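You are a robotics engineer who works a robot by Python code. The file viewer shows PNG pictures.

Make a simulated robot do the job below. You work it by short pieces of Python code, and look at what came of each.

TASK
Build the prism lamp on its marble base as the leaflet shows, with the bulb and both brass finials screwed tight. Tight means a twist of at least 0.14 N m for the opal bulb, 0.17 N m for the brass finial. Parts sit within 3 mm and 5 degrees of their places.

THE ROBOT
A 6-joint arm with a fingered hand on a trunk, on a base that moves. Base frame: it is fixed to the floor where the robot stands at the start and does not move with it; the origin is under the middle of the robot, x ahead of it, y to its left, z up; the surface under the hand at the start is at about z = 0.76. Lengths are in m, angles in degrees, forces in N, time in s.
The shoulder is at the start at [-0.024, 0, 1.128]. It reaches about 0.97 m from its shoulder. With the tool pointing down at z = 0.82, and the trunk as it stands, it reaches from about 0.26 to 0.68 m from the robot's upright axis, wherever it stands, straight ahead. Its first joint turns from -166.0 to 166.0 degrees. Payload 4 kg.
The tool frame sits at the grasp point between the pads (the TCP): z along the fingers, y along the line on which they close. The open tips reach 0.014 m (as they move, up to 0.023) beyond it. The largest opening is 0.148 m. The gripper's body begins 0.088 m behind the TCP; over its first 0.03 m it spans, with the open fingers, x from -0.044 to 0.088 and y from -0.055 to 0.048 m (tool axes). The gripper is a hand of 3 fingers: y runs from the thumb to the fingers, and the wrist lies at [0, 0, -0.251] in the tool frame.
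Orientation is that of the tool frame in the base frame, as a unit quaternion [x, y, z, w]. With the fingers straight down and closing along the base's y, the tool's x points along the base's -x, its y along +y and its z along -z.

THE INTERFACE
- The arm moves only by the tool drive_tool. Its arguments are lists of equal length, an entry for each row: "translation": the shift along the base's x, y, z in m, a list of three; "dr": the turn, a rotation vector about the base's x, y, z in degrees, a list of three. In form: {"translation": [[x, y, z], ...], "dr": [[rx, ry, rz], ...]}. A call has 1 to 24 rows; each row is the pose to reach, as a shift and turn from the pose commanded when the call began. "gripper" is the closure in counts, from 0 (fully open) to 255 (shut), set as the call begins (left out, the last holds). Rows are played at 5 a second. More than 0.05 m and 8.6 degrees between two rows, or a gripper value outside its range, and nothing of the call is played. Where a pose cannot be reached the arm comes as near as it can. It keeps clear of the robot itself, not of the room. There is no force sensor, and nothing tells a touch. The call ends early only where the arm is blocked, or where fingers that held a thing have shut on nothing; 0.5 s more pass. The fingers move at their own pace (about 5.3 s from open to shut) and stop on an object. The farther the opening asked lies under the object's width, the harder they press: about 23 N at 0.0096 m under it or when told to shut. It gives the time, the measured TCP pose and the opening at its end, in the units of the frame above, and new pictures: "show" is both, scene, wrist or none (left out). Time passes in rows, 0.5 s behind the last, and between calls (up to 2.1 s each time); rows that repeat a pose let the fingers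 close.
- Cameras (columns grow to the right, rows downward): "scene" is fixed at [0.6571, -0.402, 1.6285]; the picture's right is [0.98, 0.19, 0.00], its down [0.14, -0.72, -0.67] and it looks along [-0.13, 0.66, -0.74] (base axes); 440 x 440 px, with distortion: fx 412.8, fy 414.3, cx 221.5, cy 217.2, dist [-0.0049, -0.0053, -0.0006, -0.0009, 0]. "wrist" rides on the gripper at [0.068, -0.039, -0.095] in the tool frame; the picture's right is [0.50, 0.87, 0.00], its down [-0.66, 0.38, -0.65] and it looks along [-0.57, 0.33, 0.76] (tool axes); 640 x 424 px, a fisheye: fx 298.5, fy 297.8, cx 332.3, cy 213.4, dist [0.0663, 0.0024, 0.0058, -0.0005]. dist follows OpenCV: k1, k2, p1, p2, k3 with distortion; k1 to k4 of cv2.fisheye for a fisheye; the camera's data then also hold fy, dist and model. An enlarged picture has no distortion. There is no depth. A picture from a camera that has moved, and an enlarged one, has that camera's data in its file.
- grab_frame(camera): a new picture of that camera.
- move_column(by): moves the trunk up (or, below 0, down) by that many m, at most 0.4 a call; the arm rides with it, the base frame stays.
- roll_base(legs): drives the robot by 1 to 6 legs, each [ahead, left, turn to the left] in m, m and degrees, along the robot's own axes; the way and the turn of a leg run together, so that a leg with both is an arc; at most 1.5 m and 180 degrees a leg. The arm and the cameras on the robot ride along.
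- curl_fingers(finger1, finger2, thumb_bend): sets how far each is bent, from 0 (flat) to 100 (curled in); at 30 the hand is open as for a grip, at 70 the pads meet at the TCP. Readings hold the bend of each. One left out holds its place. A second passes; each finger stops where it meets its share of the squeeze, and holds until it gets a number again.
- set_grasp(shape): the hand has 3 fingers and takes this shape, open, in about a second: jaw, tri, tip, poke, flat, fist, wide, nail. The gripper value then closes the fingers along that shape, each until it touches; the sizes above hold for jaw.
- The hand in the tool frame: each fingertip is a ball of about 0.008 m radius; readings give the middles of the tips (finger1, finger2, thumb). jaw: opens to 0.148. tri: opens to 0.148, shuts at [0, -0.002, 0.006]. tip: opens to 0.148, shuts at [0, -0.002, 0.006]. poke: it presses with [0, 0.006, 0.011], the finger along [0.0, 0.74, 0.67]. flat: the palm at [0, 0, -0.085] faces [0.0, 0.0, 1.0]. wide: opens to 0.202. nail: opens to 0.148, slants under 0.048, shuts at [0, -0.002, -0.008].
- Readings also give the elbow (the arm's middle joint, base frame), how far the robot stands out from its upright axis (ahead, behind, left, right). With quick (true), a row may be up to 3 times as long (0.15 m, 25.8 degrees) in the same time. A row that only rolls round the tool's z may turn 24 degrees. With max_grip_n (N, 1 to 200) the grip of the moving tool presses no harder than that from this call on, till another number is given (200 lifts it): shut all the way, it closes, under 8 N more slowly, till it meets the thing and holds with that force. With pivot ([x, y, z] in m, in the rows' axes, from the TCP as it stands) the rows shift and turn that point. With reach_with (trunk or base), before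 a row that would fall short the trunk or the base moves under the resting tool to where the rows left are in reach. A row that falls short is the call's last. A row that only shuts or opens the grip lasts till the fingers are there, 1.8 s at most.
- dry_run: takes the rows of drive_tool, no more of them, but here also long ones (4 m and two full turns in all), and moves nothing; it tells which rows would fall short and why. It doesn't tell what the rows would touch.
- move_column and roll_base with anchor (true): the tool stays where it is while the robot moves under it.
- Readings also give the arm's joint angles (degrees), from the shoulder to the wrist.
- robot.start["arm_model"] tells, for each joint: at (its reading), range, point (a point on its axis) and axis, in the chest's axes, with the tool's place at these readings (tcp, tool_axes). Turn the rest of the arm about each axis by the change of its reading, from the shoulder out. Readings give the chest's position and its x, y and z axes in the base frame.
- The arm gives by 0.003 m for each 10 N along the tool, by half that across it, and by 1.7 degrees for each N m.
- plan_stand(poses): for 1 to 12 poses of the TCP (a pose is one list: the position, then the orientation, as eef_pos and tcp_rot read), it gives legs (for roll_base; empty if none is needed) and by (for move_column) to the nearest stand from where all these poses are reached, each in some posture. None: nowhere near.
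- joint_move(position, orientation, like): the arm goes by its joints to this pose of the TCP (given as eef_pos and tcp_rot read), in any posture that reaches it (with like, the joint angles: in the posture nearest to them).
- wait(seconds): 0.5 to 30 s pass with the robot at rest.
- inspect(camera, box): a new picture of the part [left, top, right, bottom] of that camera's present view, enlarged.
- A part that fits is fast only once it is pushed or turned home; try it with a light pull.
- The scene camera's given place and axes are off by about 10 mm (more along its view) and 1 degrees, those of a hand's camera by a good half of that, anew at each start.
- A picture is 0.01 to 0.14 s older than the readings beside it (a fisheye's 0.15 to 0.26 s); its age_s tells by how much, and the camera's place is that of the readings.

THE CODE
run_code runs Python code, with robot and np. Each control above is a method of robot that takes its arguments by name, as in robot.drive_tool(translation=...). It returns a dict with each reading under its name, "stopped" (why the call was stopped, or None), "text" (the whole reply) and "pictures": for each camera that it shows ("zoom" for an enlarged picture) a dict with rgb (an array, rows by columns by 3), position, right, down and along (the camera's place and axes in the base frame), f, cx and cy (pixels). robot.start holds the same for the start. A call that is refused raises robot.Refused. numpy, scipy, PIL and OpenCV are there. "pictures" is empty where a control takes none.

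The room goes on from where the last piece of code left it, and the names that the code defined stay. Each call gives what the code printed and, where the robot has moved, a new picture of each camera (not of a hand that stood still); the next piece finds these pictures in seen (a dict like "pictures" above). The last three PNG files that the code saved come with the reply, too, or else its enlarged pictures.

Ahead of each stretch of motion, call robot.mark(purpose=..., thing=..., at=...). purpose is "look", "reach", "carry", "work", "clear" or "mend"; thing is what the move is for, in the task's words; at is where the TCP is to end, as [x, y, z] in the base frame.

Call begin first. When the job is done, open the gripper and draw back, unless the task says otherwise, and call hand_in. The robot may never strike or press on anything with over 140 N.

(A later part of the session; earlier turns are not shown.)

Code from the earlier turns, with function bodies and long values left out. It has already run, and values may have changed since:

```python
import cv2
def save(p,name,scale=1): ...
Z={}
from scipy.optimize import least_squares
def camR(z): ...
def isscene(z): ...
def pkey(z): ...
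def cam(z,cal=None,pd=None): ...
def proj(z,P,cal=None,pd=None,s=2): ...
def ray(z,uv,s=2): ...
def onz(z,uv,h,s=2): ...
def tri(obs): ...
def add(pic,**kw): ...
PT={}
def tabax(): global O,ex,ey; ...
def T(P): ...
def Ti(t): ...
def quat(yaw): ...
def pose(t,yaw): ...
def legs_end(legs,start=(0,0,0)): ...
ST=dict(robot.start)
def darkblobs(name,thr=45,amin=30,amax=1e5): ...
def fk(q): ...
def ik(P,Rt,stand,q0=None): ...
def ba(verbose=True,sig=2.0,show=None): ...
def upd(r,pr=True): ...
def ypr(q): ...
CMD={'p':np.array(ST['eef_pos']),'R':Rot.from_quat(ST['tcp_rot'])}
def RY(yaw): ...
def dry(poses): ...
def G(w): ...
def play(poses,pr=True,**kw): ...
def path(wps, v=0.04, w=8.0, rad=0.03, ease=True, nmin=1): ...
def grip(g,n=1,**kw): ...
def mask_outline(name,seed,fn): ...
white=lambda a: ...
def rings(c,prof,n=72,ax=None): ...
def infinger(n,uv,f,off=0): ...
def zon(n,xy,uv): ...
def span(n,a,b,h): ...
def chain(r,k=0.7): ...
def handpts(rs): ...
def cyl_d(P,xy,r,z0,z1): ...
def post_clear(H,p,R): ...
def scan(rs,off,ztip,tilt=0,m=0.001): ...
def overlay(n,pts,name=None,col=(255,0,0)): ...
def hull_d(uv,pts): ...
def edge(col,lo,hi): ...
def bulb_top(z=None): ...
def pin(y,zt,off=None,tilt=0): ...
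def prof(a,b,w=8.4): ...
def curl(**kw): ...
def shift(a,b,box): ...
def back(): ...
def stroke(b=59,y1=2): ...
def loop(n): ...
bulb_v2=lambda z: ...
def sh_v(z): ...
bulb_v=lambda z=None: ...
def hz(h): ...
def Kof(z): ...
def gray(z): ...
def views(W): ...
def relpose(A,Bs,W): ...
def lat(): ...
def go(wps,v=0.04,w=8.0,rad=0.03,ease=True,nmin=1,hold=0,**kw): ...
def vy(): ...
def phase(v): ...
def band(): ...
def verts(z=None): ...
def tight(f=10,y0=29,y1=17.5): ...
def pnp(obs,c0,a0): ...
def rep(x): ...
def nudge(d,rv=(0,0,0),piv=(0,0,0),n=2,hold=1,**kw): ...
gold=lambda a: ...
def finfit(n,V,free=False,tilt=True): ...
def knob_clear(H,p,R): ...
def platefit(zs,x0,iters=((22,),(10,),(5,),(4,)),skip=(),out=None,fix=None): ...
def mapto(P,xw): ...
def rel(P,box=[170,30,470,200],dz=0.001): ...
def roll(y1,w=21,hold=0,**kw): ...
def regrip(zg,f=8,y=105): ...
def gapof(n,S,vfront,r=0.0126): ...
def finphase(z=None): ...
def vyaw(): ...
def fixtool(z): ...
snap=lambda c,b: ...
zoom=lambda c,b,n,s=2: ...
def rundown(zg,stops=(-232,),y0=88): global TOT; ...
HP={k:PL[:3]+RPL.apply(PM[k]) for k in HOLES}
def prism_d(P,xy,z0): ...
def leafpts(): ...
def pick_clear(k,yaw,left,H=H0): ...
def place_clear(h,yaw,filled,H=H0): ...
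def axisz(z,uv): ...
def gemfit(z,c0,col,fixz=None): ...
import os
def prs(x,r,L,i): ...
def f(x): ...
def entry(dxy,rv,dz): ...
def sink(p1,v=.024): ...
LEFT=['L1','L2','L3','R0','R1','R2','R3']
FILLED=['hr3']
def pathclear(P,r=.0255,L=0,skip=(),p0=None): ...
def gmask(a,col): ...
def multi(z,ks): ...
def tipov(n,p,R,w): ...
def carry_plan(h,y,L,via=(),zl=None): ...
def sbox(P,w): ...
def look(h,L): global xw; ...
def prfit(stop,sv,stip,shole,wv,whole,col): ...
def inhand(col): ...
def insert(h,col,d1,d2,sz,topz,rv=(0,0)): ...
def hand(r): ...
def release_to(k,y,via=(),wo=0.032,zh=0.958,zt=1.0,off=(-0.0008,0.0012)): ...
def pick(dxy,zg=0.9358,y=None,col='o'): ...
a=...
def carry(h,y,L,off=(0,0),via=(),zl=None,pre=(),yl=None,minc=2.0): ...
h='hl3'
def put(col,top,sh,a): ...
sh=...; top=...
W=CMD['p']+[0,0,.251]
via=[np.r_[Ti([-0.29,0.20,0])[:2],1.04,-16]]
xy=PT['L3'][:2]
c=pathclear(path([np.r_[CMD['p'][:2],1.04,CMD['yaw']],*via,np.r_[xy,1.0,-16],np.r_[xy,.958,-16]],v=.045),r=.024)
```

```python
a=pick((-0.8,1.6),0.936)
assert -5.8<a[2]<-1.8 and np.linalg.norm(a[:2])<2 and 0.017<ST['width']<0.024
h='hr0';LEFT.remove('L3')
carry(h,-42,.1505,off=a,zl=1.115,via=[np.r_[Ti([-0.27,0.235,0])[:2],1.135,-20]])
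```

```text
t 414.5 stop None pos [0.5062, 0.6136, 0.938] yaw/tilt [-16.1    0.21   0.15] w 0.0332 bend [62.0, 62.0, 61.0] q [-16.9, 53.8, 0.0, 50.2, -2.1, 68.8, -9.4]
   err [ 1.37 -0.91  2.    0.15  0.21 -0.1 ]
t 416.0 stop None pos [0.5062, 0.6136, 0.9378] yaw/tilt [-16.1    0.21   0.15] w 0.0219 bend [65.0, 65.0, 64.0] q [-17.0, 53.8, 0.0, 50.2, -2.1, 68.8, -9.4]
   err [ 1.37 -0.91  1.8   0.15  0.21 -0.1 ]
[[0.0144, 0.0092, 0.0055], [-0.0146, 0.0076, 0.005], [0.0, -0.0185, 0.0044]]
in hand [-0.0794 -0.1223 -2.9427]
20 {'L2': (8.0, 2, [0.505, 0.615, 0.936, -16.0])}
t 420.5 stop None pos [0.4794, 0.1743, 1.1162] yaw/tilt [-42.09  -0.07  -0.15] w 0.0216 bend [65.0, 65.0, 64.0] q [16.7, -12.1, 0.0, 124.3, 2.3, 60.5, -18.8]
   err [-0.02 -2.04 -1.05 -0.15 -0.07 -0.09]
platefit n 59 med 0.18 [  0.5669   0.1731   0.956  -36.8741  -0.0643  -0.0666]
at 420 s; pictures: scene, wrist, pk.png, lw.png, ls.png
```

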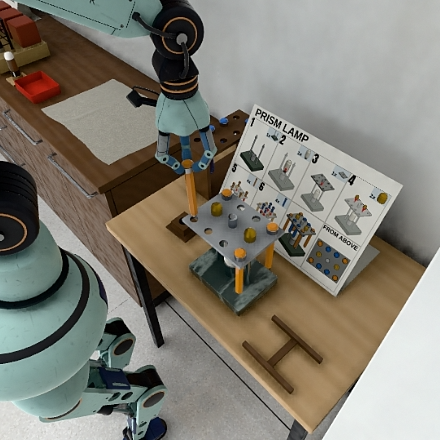

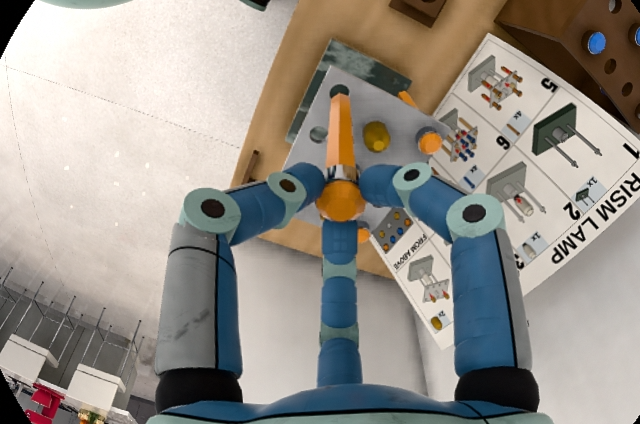

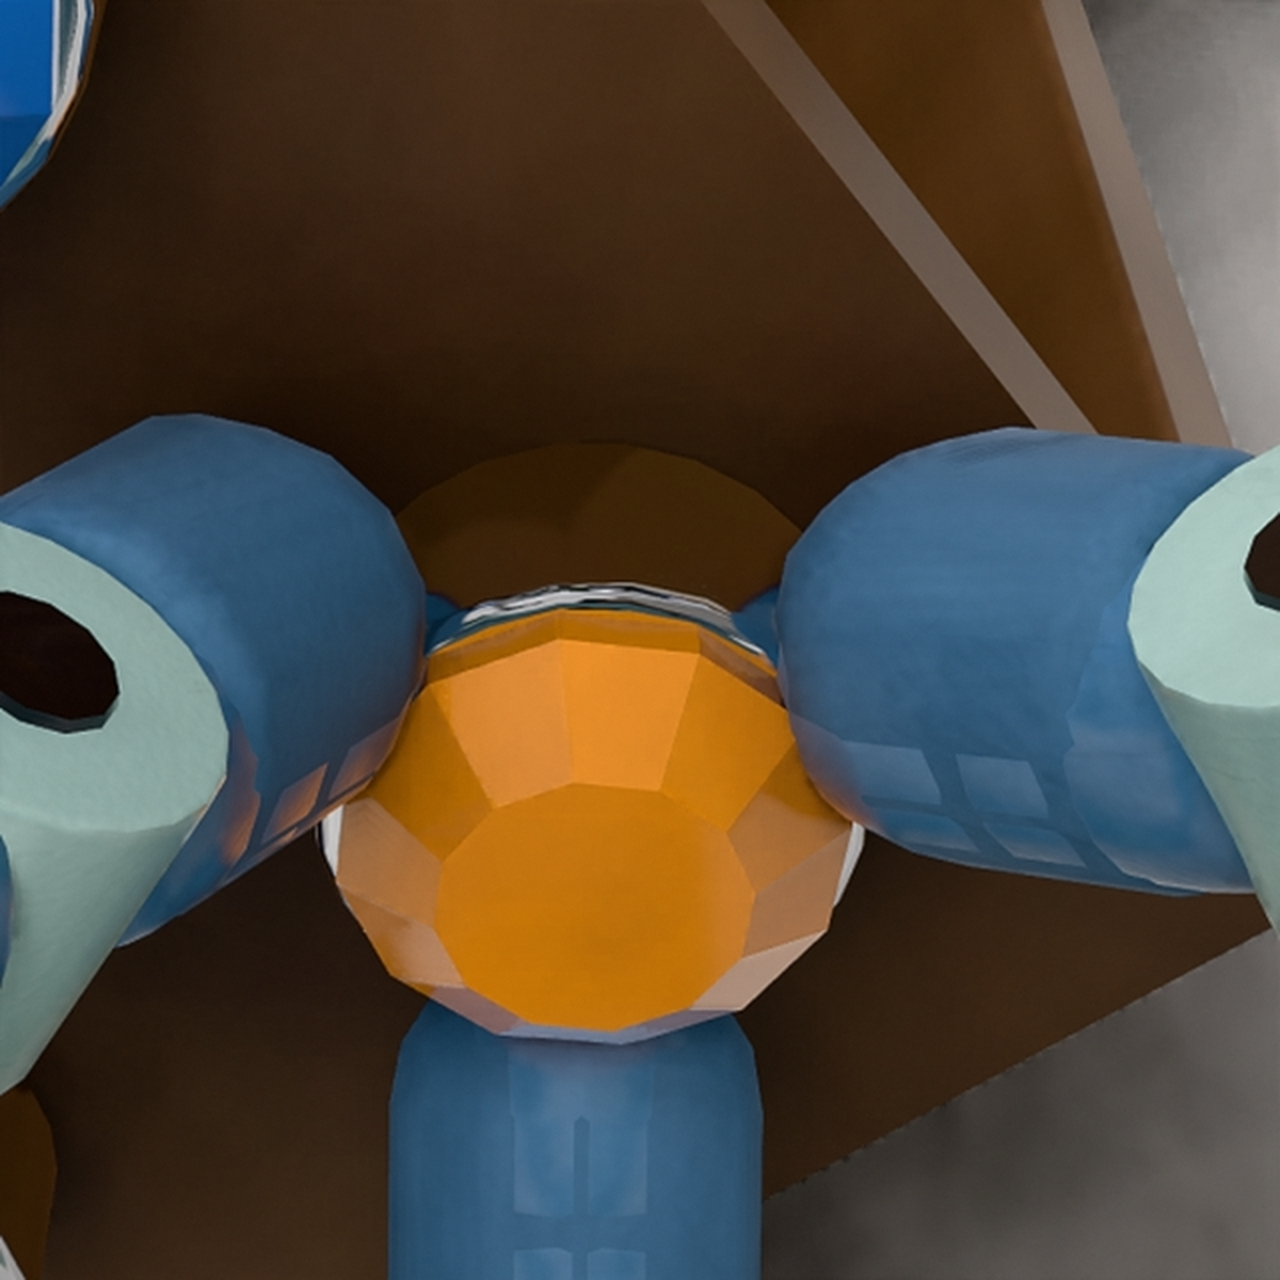

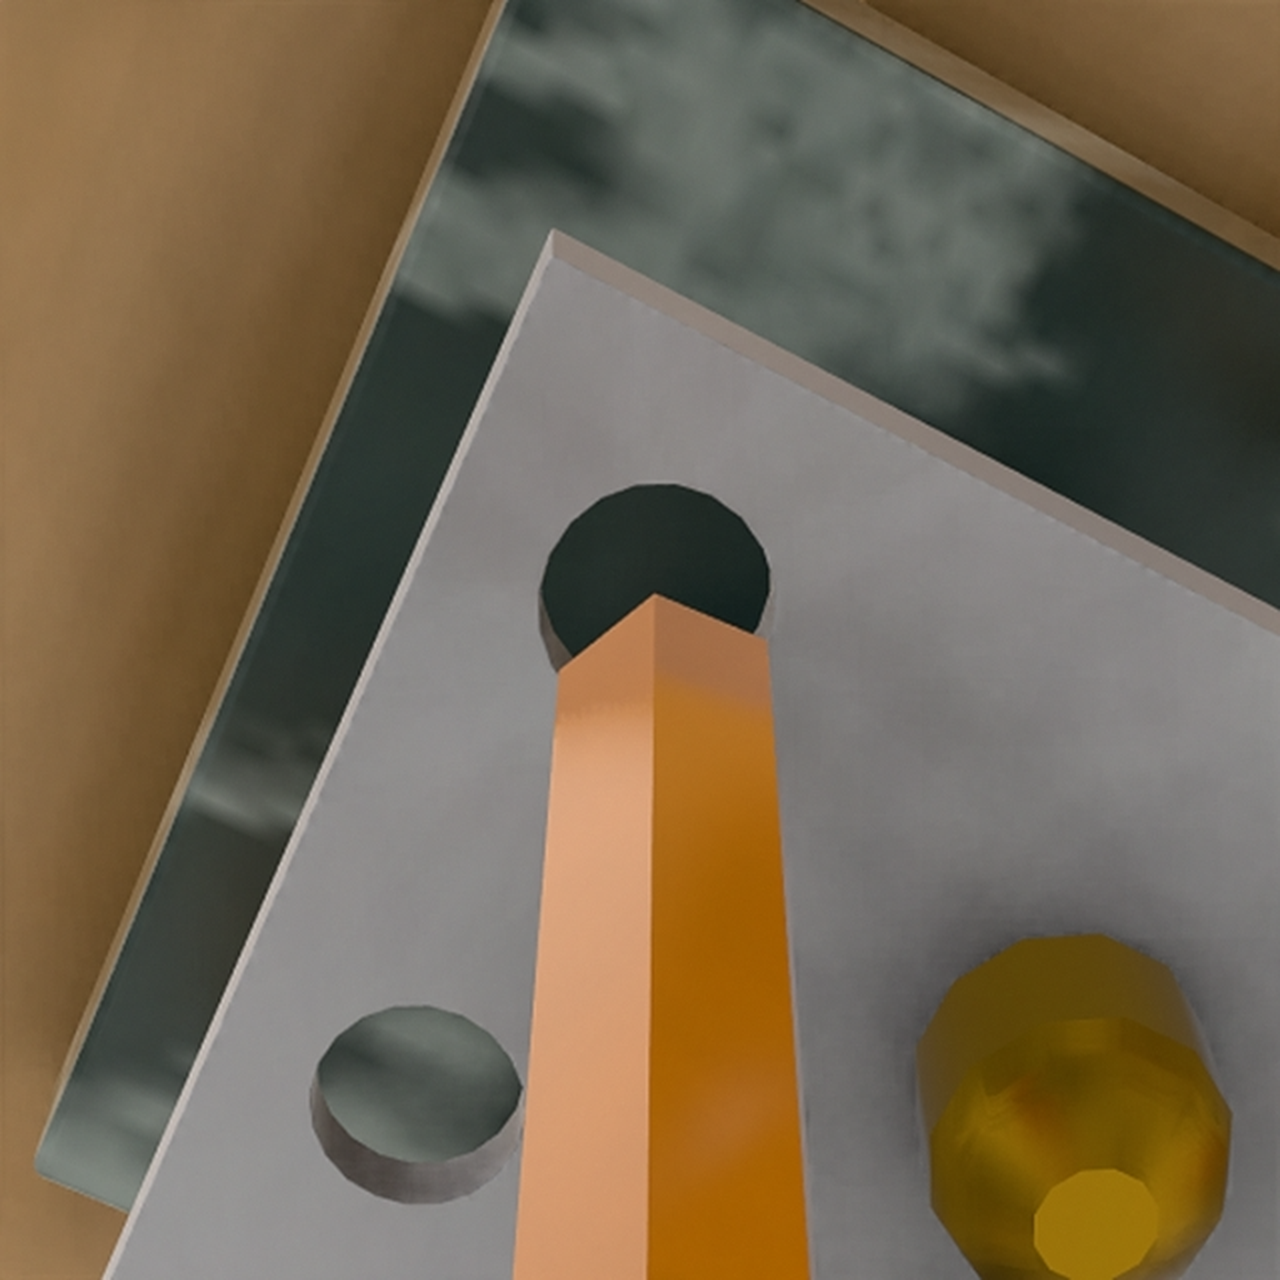

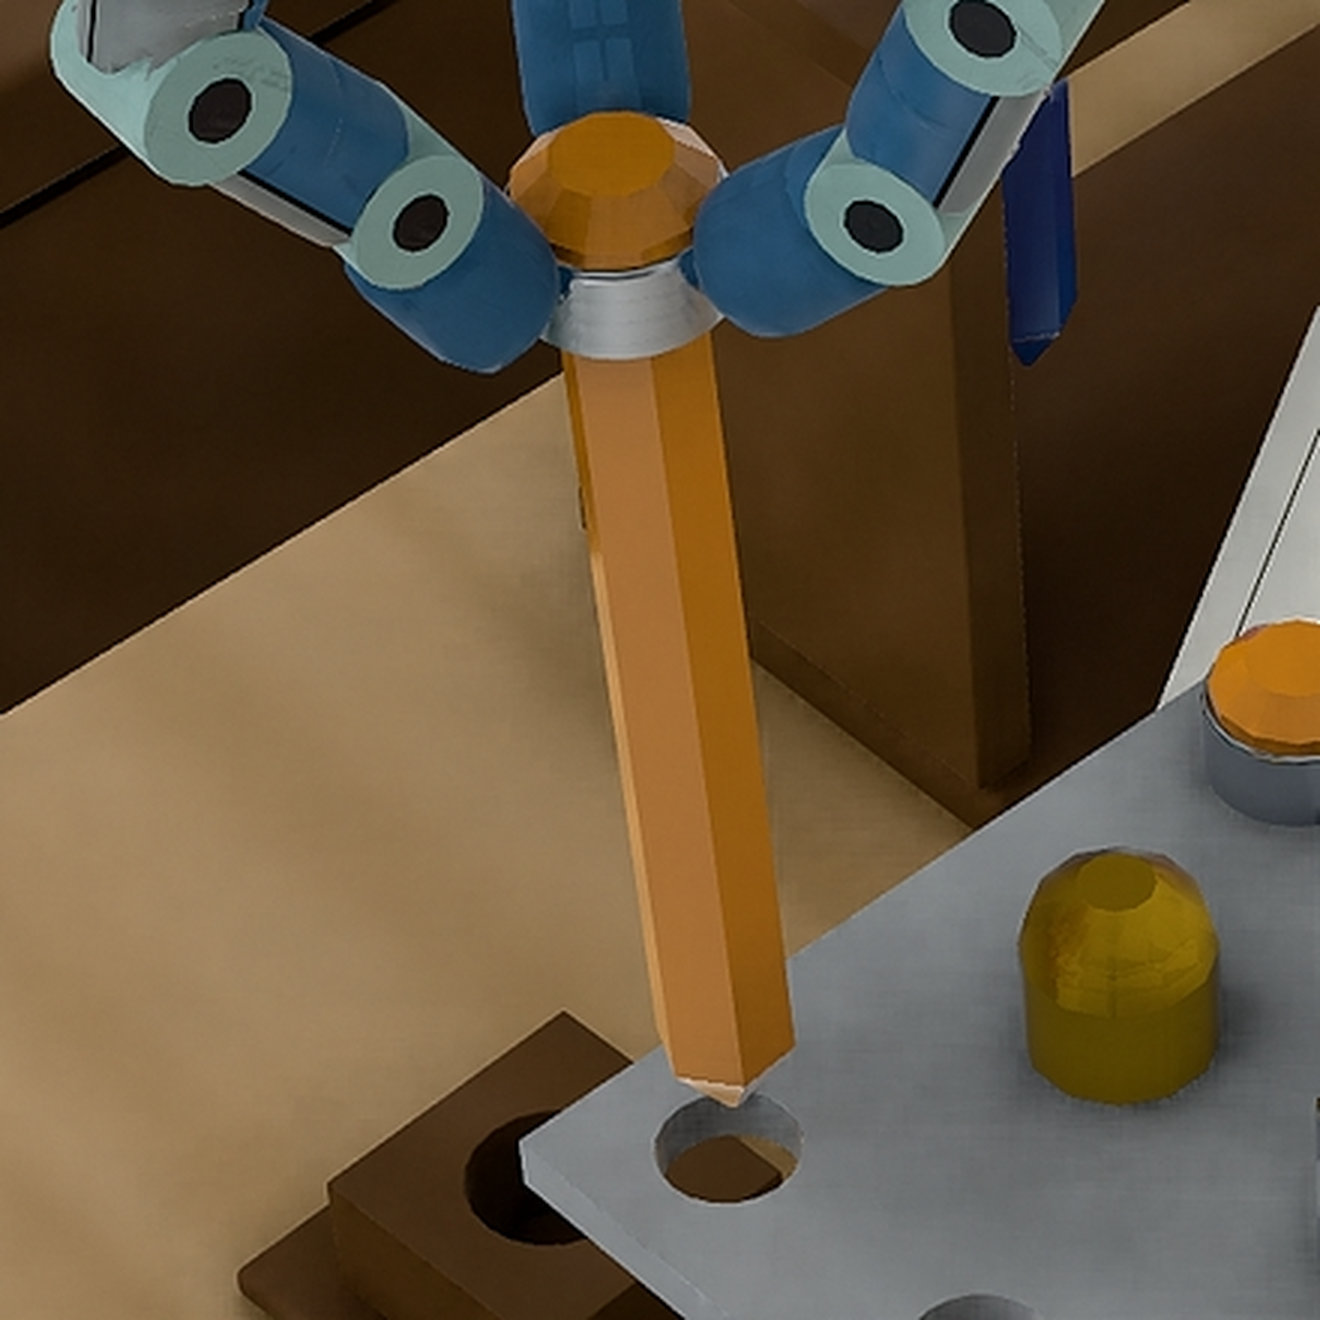

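```python
top,sh=prfit((613,153),[(675,1077),(746,1086),(795,1046)],(734,1108),(729,1148),[(558,672),(655,593),(768,640)],(657,483),'o')
put('o',top,sh,a)
```

```text
ds [0.7933 1.5416] dw [ 0.8587 -1.2956] res [ 0.6 -0.9  0.6  0.5 -0.1  2.1  2.7  0.9 -1.2 -2.  -1.  -2.7 -1.2 -1.  -1.6 -0.1  2.1 -5.8]
top [ -1.6678  -1.656  161.5506] shoulder [ 1.0615  0.3747 20.1915] cmd [ -1.3772  -1.056  158.5   ]
t 421.8 stop None pos [0.4821, 0.1769, 1.0883] yaw/tilt [-41.94   1.05  -0.82] w 0.0224 bend [65.0, 65.0, 64.0] q [16.2, -8.7, 0.0, 125.8, 2.2, 57.0, -18.5]
   err [ 1.02 -1.09  0.24  0.   -0.05  0.06]
in hand [ 0.0236  0.0361 -3.2   ] [ 0.2048  0.311  -2.799 ]
t 423.9 stop None pos [0.4806, 0.1791, 0.9755] yaw/tilt [-41.94   1.05  -0.82] w 0.0224 bend [65.0, 65.0, 64.0] q [15.3, 3.4, 0.0, 134.7, 3.0, 35.9, -18.8]
   err [-0.48  1.11  1.19  0.   -0.05  0.06]
at 424 s; pictures: scene, wrist, sa.png, ss.png
```

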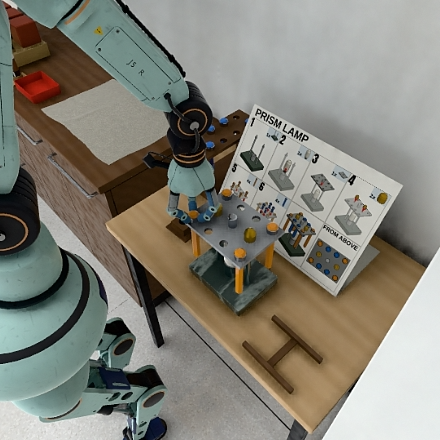

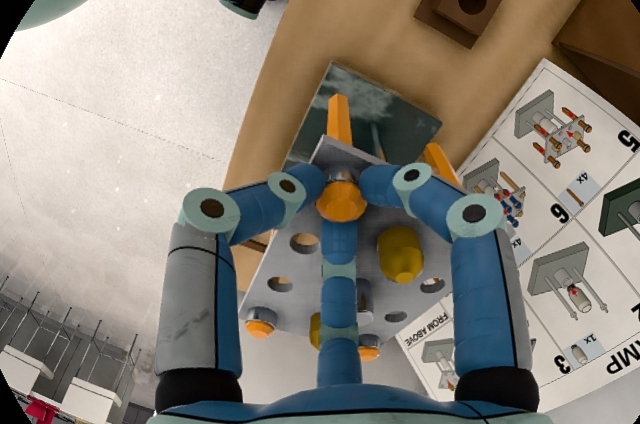

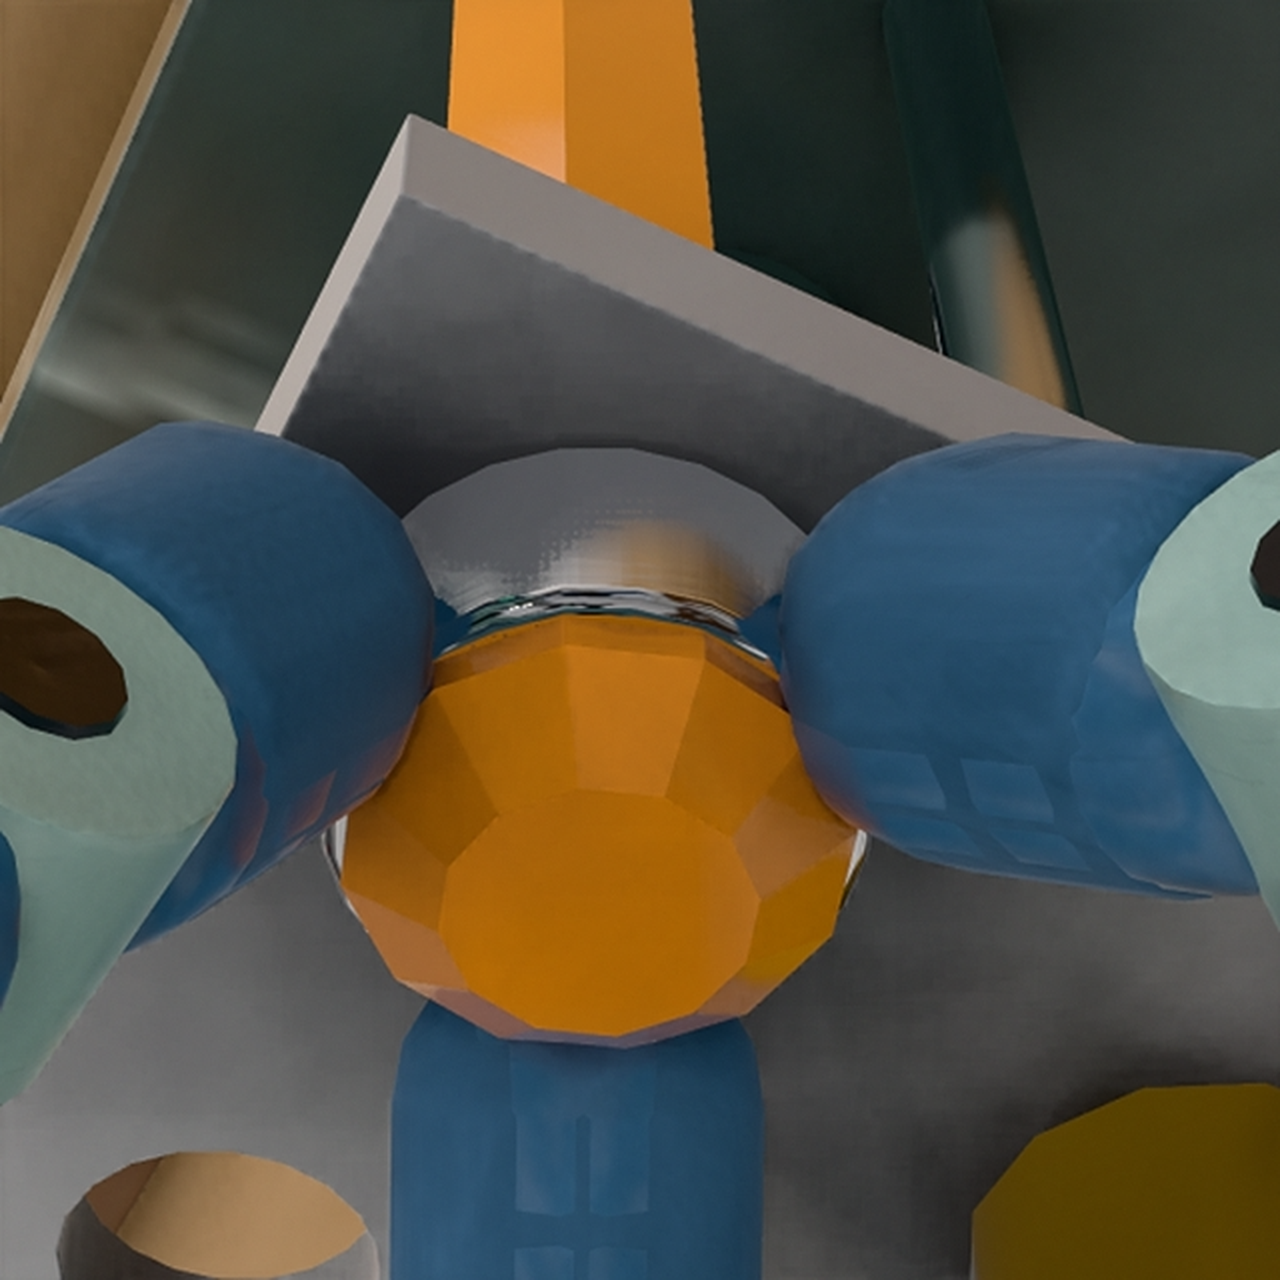

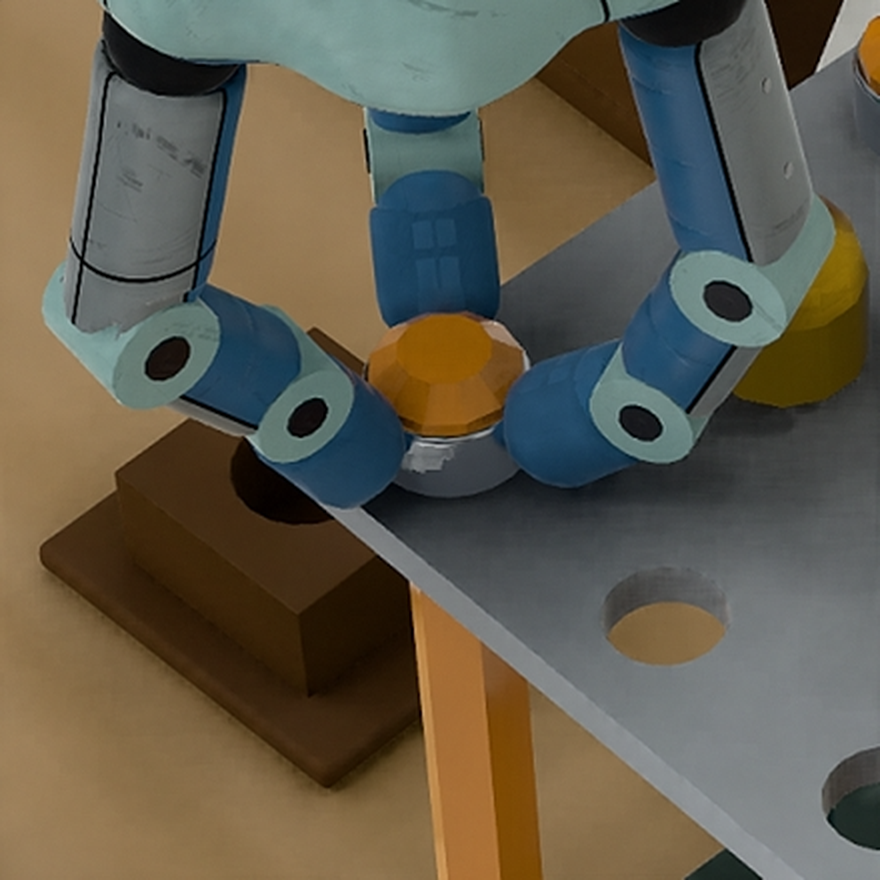

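```python
FILLED.append('hr0');print((onz('ss',(445,348),HP[h][2]+.018)-HP[h])*1e3)
Hh=hand(.023);ys=np.arange(-50,36,3)
for hh,other in [('hr1','hr2'),('hr2','hr1'),('hl1','hl2'),('hl2','hl1')]:
    for f in ([],[other]):
        c=np.array([place_clear(hh,y,FILLED+f,Hh) for y in ys]);print(hh,f,[(int(ys[i]),float(c[i])) for i in range(1,len(ys)-1) if c[i]>=c[i-1] and c[i]>=c[i+1]])
```

```text
[-0.5248  1.9617 18.    ]
hr1 [] [(-41, 5.6), (25, 5.5)]
hr1 ['hr2'] [(-38, 4.1), (25, 5.4)]
hr2 [] [(-35, 5.5), (22, 6.3)]
hr2 ['hr1'] [(-38, 4.1), (25, 4.3)]
hl1 [] [(-41, 6.9), (28, 5.6)]
hl1 ['hl2'] [(-38, 4.0), (-35, 4.0), (25, 5.4)]
hl2 [] [(-29, 7.1), (19, 7.9)]
hl2 ['hl1'] [(-38, 4.1), (25, 5.4)]
at 424 s; pictures: none, as the robot has not moved
```

```python
d=release_to('R0',-35,off=(-0.0018,0.0008))
```

```text
{'hr0': (2.9, 2, [0.481, 0.178, 0.977, -42.0]), 'fin': (13.8, 1, [0.481, 0.178, 0.974, -42.0]), 'R0': (11.7, 1, [0.457, 0.463, 0.958, -35.0])}
t 427.6 stop None pos [0.4554, 0.4624, 0.9591] yaw/tilt [-35.17  -0.04  -0.25] w 0.0329 bend [62.0, 61.0, 61.0] q [-14.8, 27.5, 0.0, 97.7, -2.8, 47.7, 8.6]
   err [-1.2  -0.22  1.1  -0.25 -0.04 -0.17]
gem-tcp [  4.4276  -0.1497 -25.2926] 1.49 prior [  1.8     -0.8    -19.2619]
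at 428 s; pictures: scene, wrist, hvs_o.png, hv.png
```

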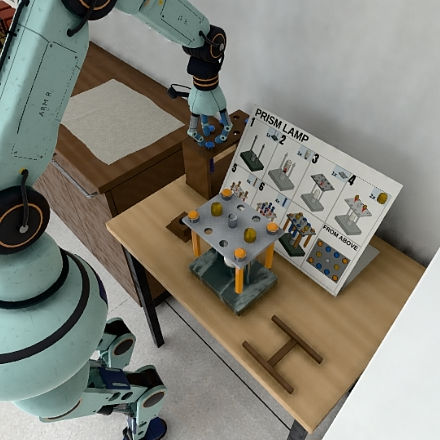

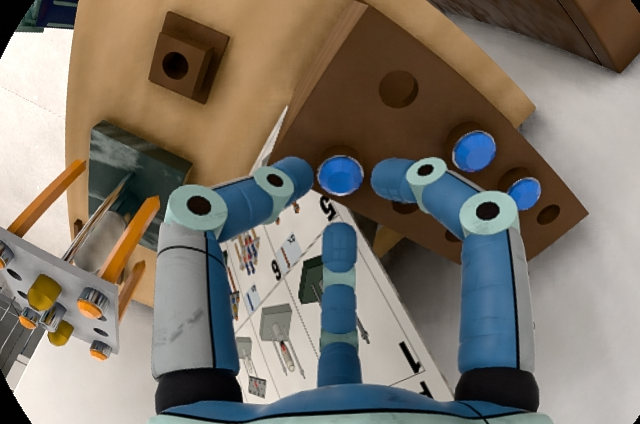

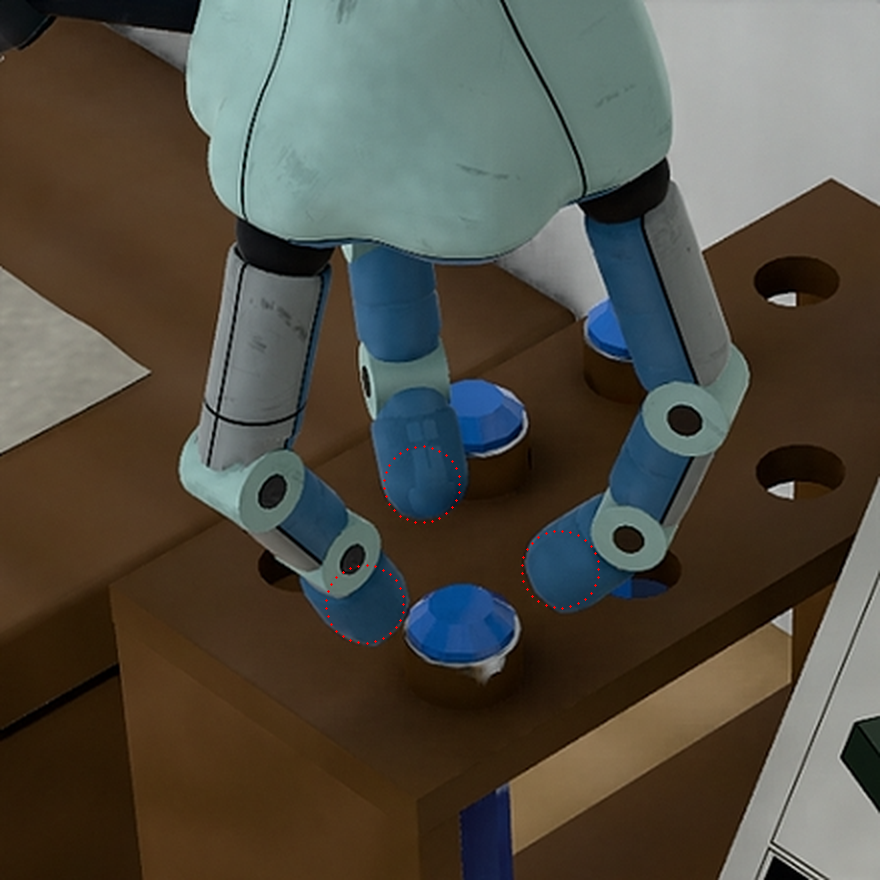

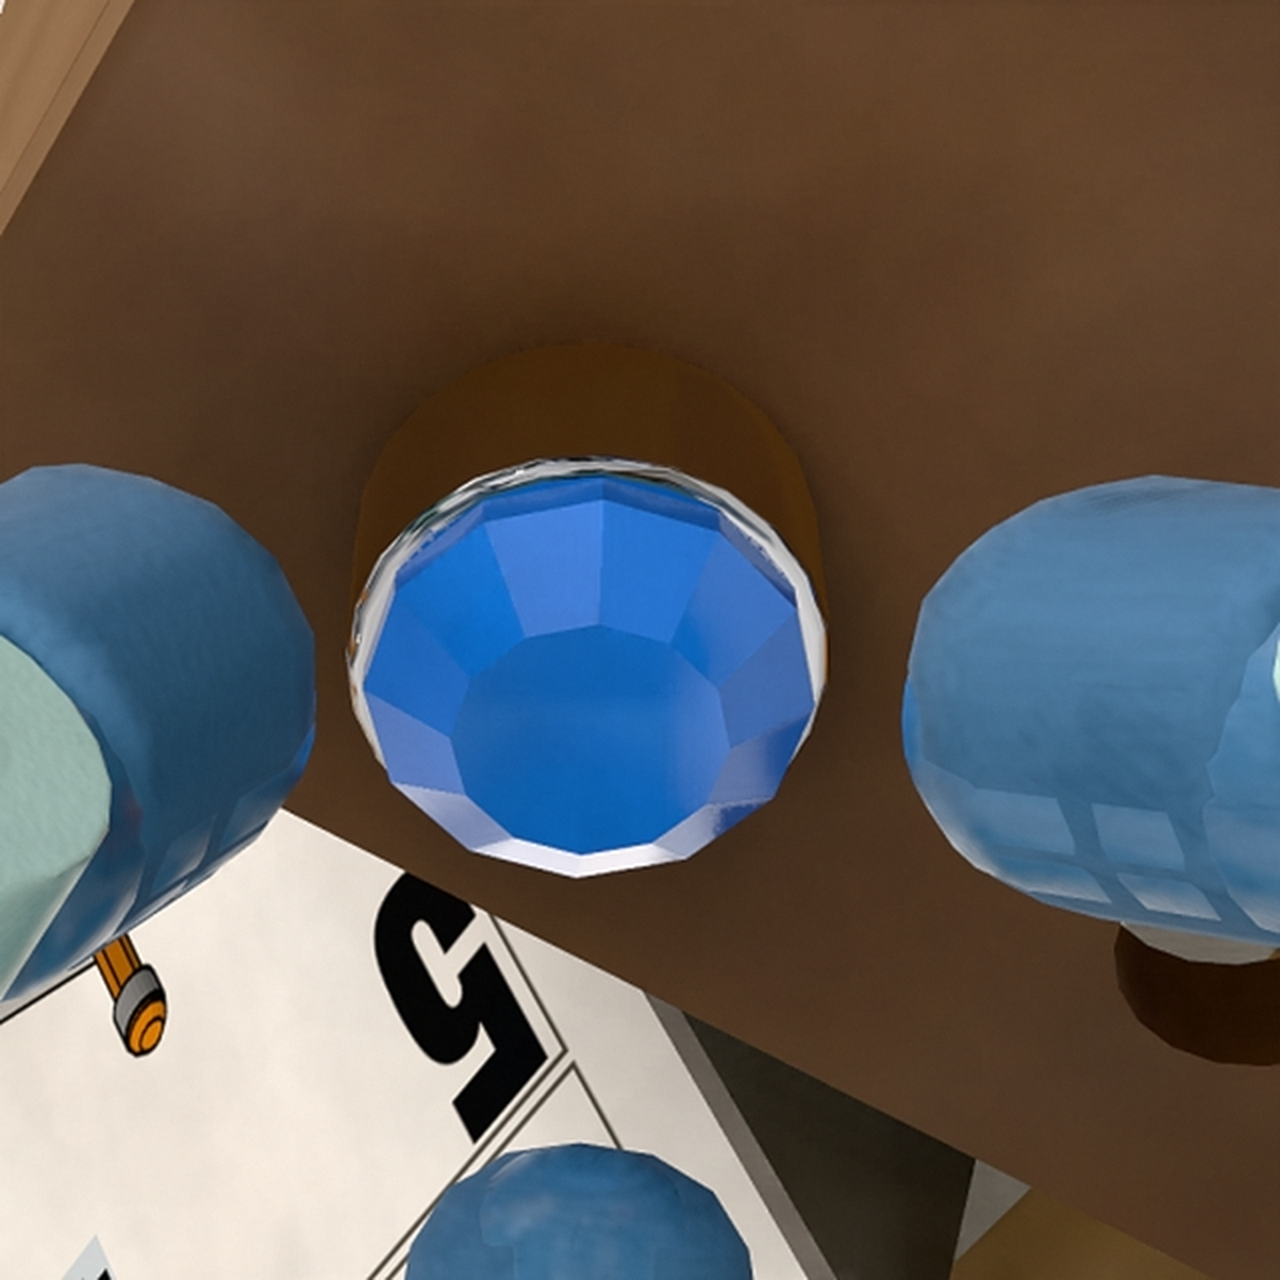

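```python
def hov(uv,dz=.0193):
    z=Z['hv'];d=(onz(z,uv,z['tcp'][2]-dz)-z['tcp'])*1e3;print('gem-tcp',d);return d[:2]
_gemfit=gemfit
def gemfit(z,c0,col,fixz=None):
    if col=='o' or c0[2]<z['tcp'][2]: return _gemfit(z,c0,col,fixz)
    a=z['rgb'].astype(float);m=(a[...,2]>60)&(a[...,2]>1.25*a[...,0])&((a[...,1]-a[...,0])<0.54*(a[...,2]-a[...,0]))&(a[...,2]-a[...,1]>28)
    m=cv2.morphologyEx(m.astype(np.uint8),cv2.MORPH_OPEN,np.ones((5,5)));col_=m[270:400,270:325].mean(1);v=270+int(np.argmax(col_>.5))
    u=592;C,d=ray(z,(u,2*v+293));return C+d*(z['tcp'][2]+.003-C[2])/d[2],0
d=hov((591,740))
a=pick((d+[1.5,d[1]])/2,0.9358,col='b')
```

```text
gem-tcp [  1.1592   0.0242 -19.3   ]
t 428.7 stop None pos [0.4564, 0.4629, 0.936] yaw/tilt [-35.17  -0.18  -0.18] w 0.0329 bend [62.0, 61.0, 61.0] q [-14.4, 29.5, 0.0, 98.4, -2.9, 44.9, 8.4]
   err [-1.53  0.25  0.2  -0.18 -0.18 -0.17]
t 430.0 stop None pos [0.4562, 0.4628, 0.936] yaw/tilt [-35.17  -0.18  -0.18] w 0.0213 bend [65.0, 65.0, 65.0] q [-14.5, 29.5, 0.0, 98.4, -2.9, 44.9, 8.4]
   err [-1.73  0.15  0.2  -0.18 -0.18 -0.17]
[[0.0154, 0.008, 0.0049], [-0.0151, 0.0091, 0.0049], [-0.0003, -0.0167, 0.0048]]
in hand [-0.1235 -0.1904 -3.5256]
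at 430 s; pictures: scene, wrist, pks.png, pk.png
```

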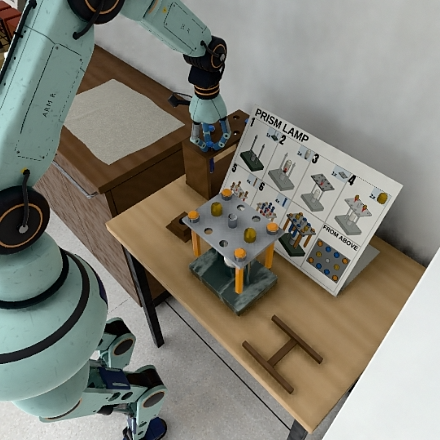

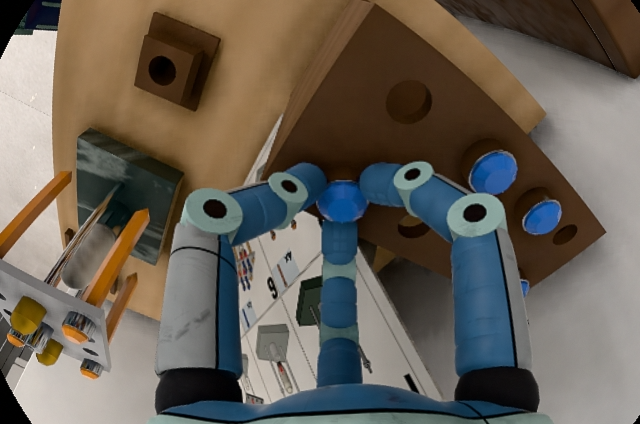

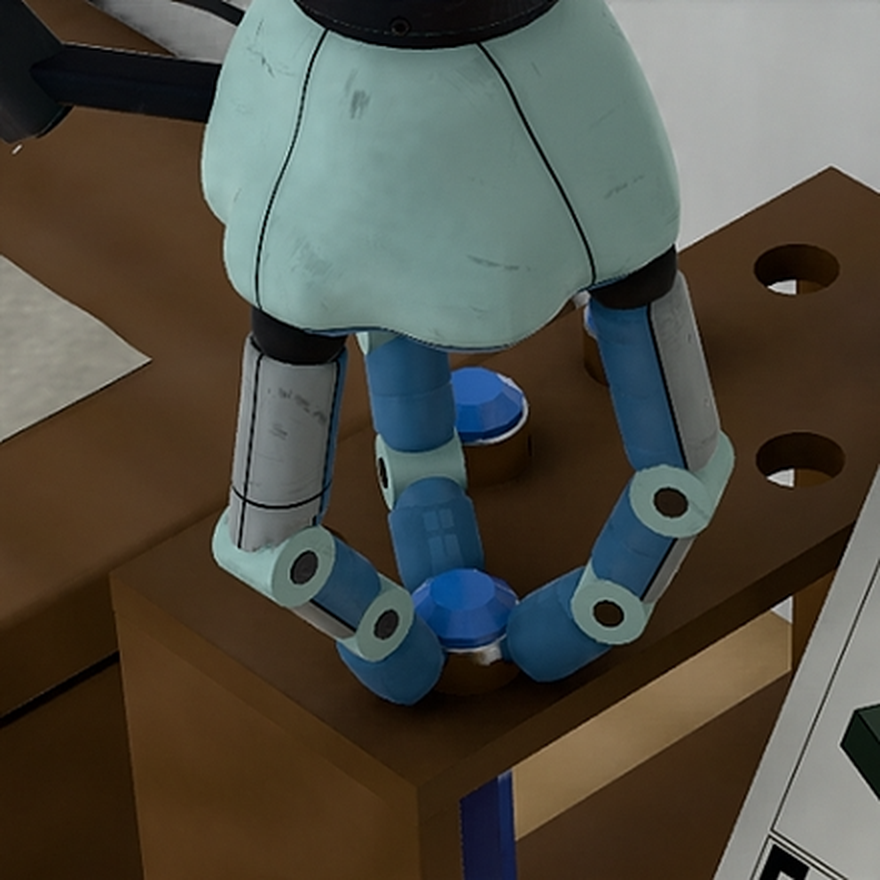

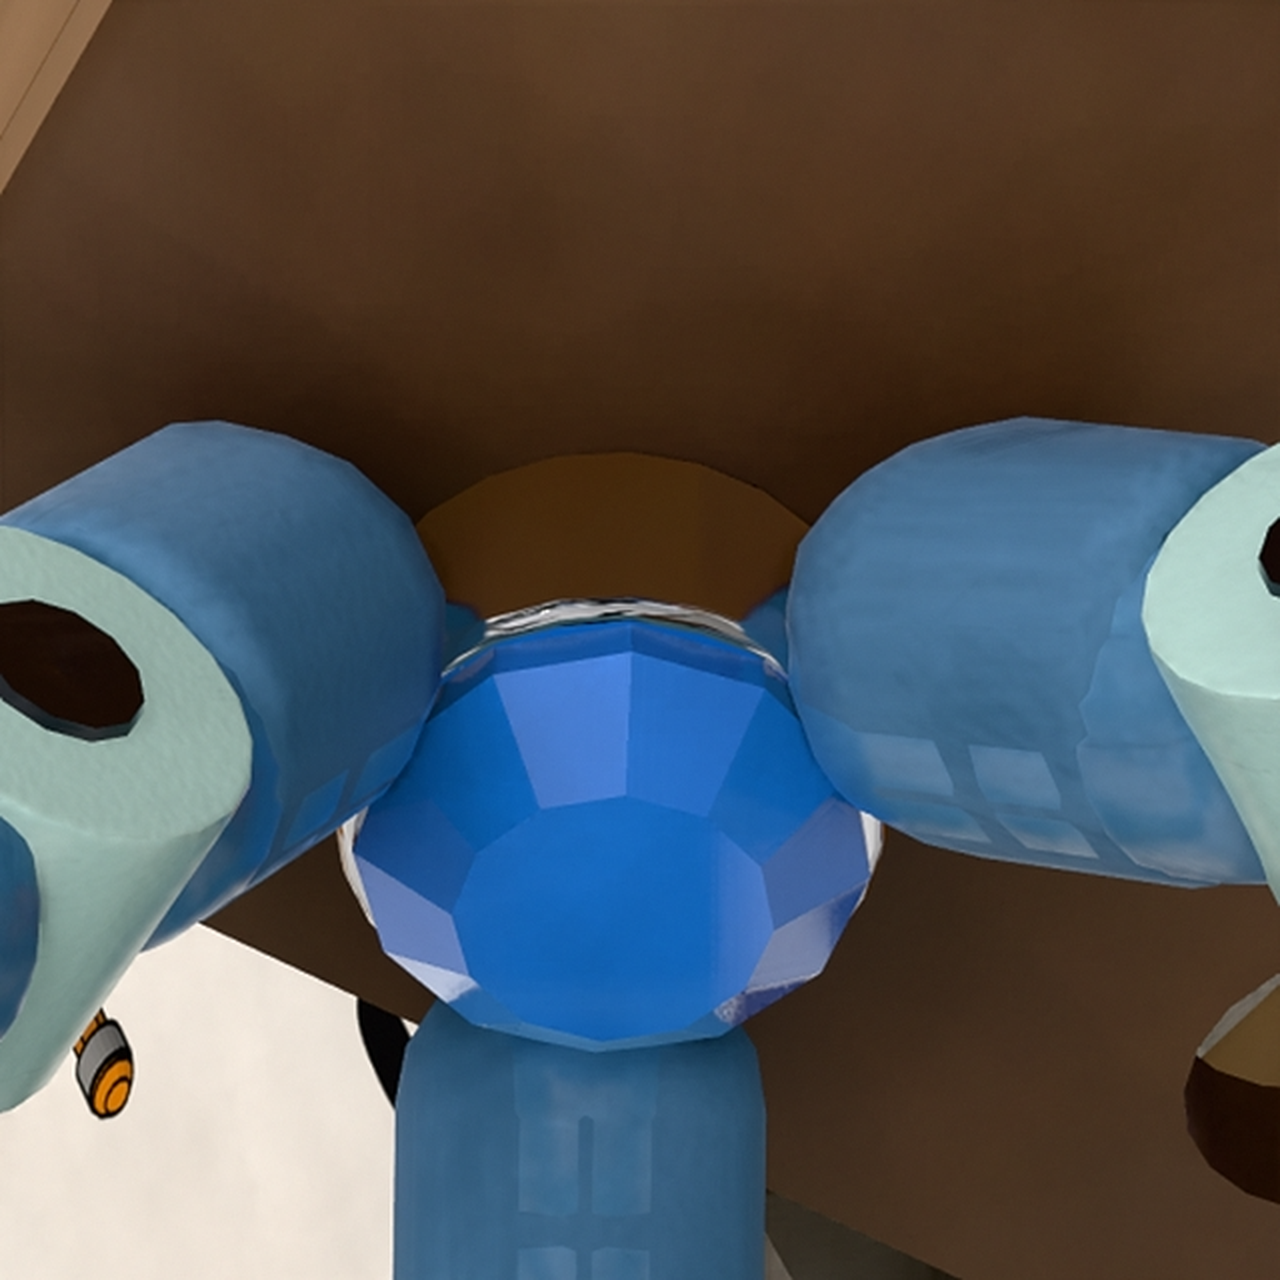

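```python
def look(h,L):
    zoom('wrist',[283,55,393,165],'lw');zoom('scene',sbox((CMD['p']+HP[h])/2+[0,0,.005],60),'ls',3)
def prfit(stop,sv,stip,shole,wv,whole,wt):
    Lt=.1085;L=Lt-.0121;r=.00883;zg=snap('wrist',[285,125,405,245])
    def g(d):
        ring=proj('lw',rings(HP[h]+np.r_[d,-.0023],[(.00922,0)]));return np.array(whole)-[(ring[:,0].min()+ring[:,0].max())/2,ring[:,1].min()]
    dw=np.r_[least_squares(g,[0,0],x_scale=.001).x,-.0023];ds=np.array(shole)-proj('ls',HP[h],s=3)
    def near(U,V): return np.concatenate([U[np.argmin(np.linalg.norm(U-v,axis=1))]-v for v in np.array(V,float)])
    def f(x):
        V=prs(x,r,x[6],range(6))
        res=[proj('ls',x[:3],s=3)+ds-stop,near(proj('ls',V,s=3)+ds,sv),(proj(zg,x[:3]+dw)-wt)/10,near(proj('lw',V+dw),wv)/1.5,[(x[6]-L)*500]]
        if stip: res.append(proj('ls',prs(x,0,x[6]+.013,[0]),s=3)+ds-stip)
        return np.concatenate(res)
    s=min((least_squares(f,np.r_[HP[h][:2],CMD['p'][2]+.004,0,0,a,L],x_scale=.001) for a in np.radians([0,15,30,45])),key=lambda s:s.cost);x=s.x
    top=(x[:3]-HP[h])*1e3;sh=(prs(x,0,x[6],[0])[0]-HP[h])*1e3
    print('ds',ds,'dw',dw*1e3,'L',x[6],'res',np.round(s.fun,1));print('top',top,'shoulder',sh,'cmd',(CMD['p']-HP[h])*1e3);return top,sh
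WT=(613,918);a=axisz(Z['pk'],WT)
h='hr2';LEFT.remove('R0');carry(h,-35,.105,off=a)
```

```text
17 {'L1': (19.8, 0, [0.458, 0.463, 0.936, -35.0]), 'fin': (15.1, 5, [0.529, 0.208, 1.106, -35.0])}
t 433.8 stop None pos [0.5549, 0.1193, 1.0718] yaw/tilt [-35.17  -0.07  -0.14] w 0.0214 bend [65.0, 65.0, 65.0] q [30.7, -1.5, 0.0, 121.5, 4.7, 53.5, -41.2]
   err [ 1.56 -1.29 -0.17 -0.14 -0.07 -0.17]
at 434 s; pictures: scene, wrist, lw.png, ls.png
```

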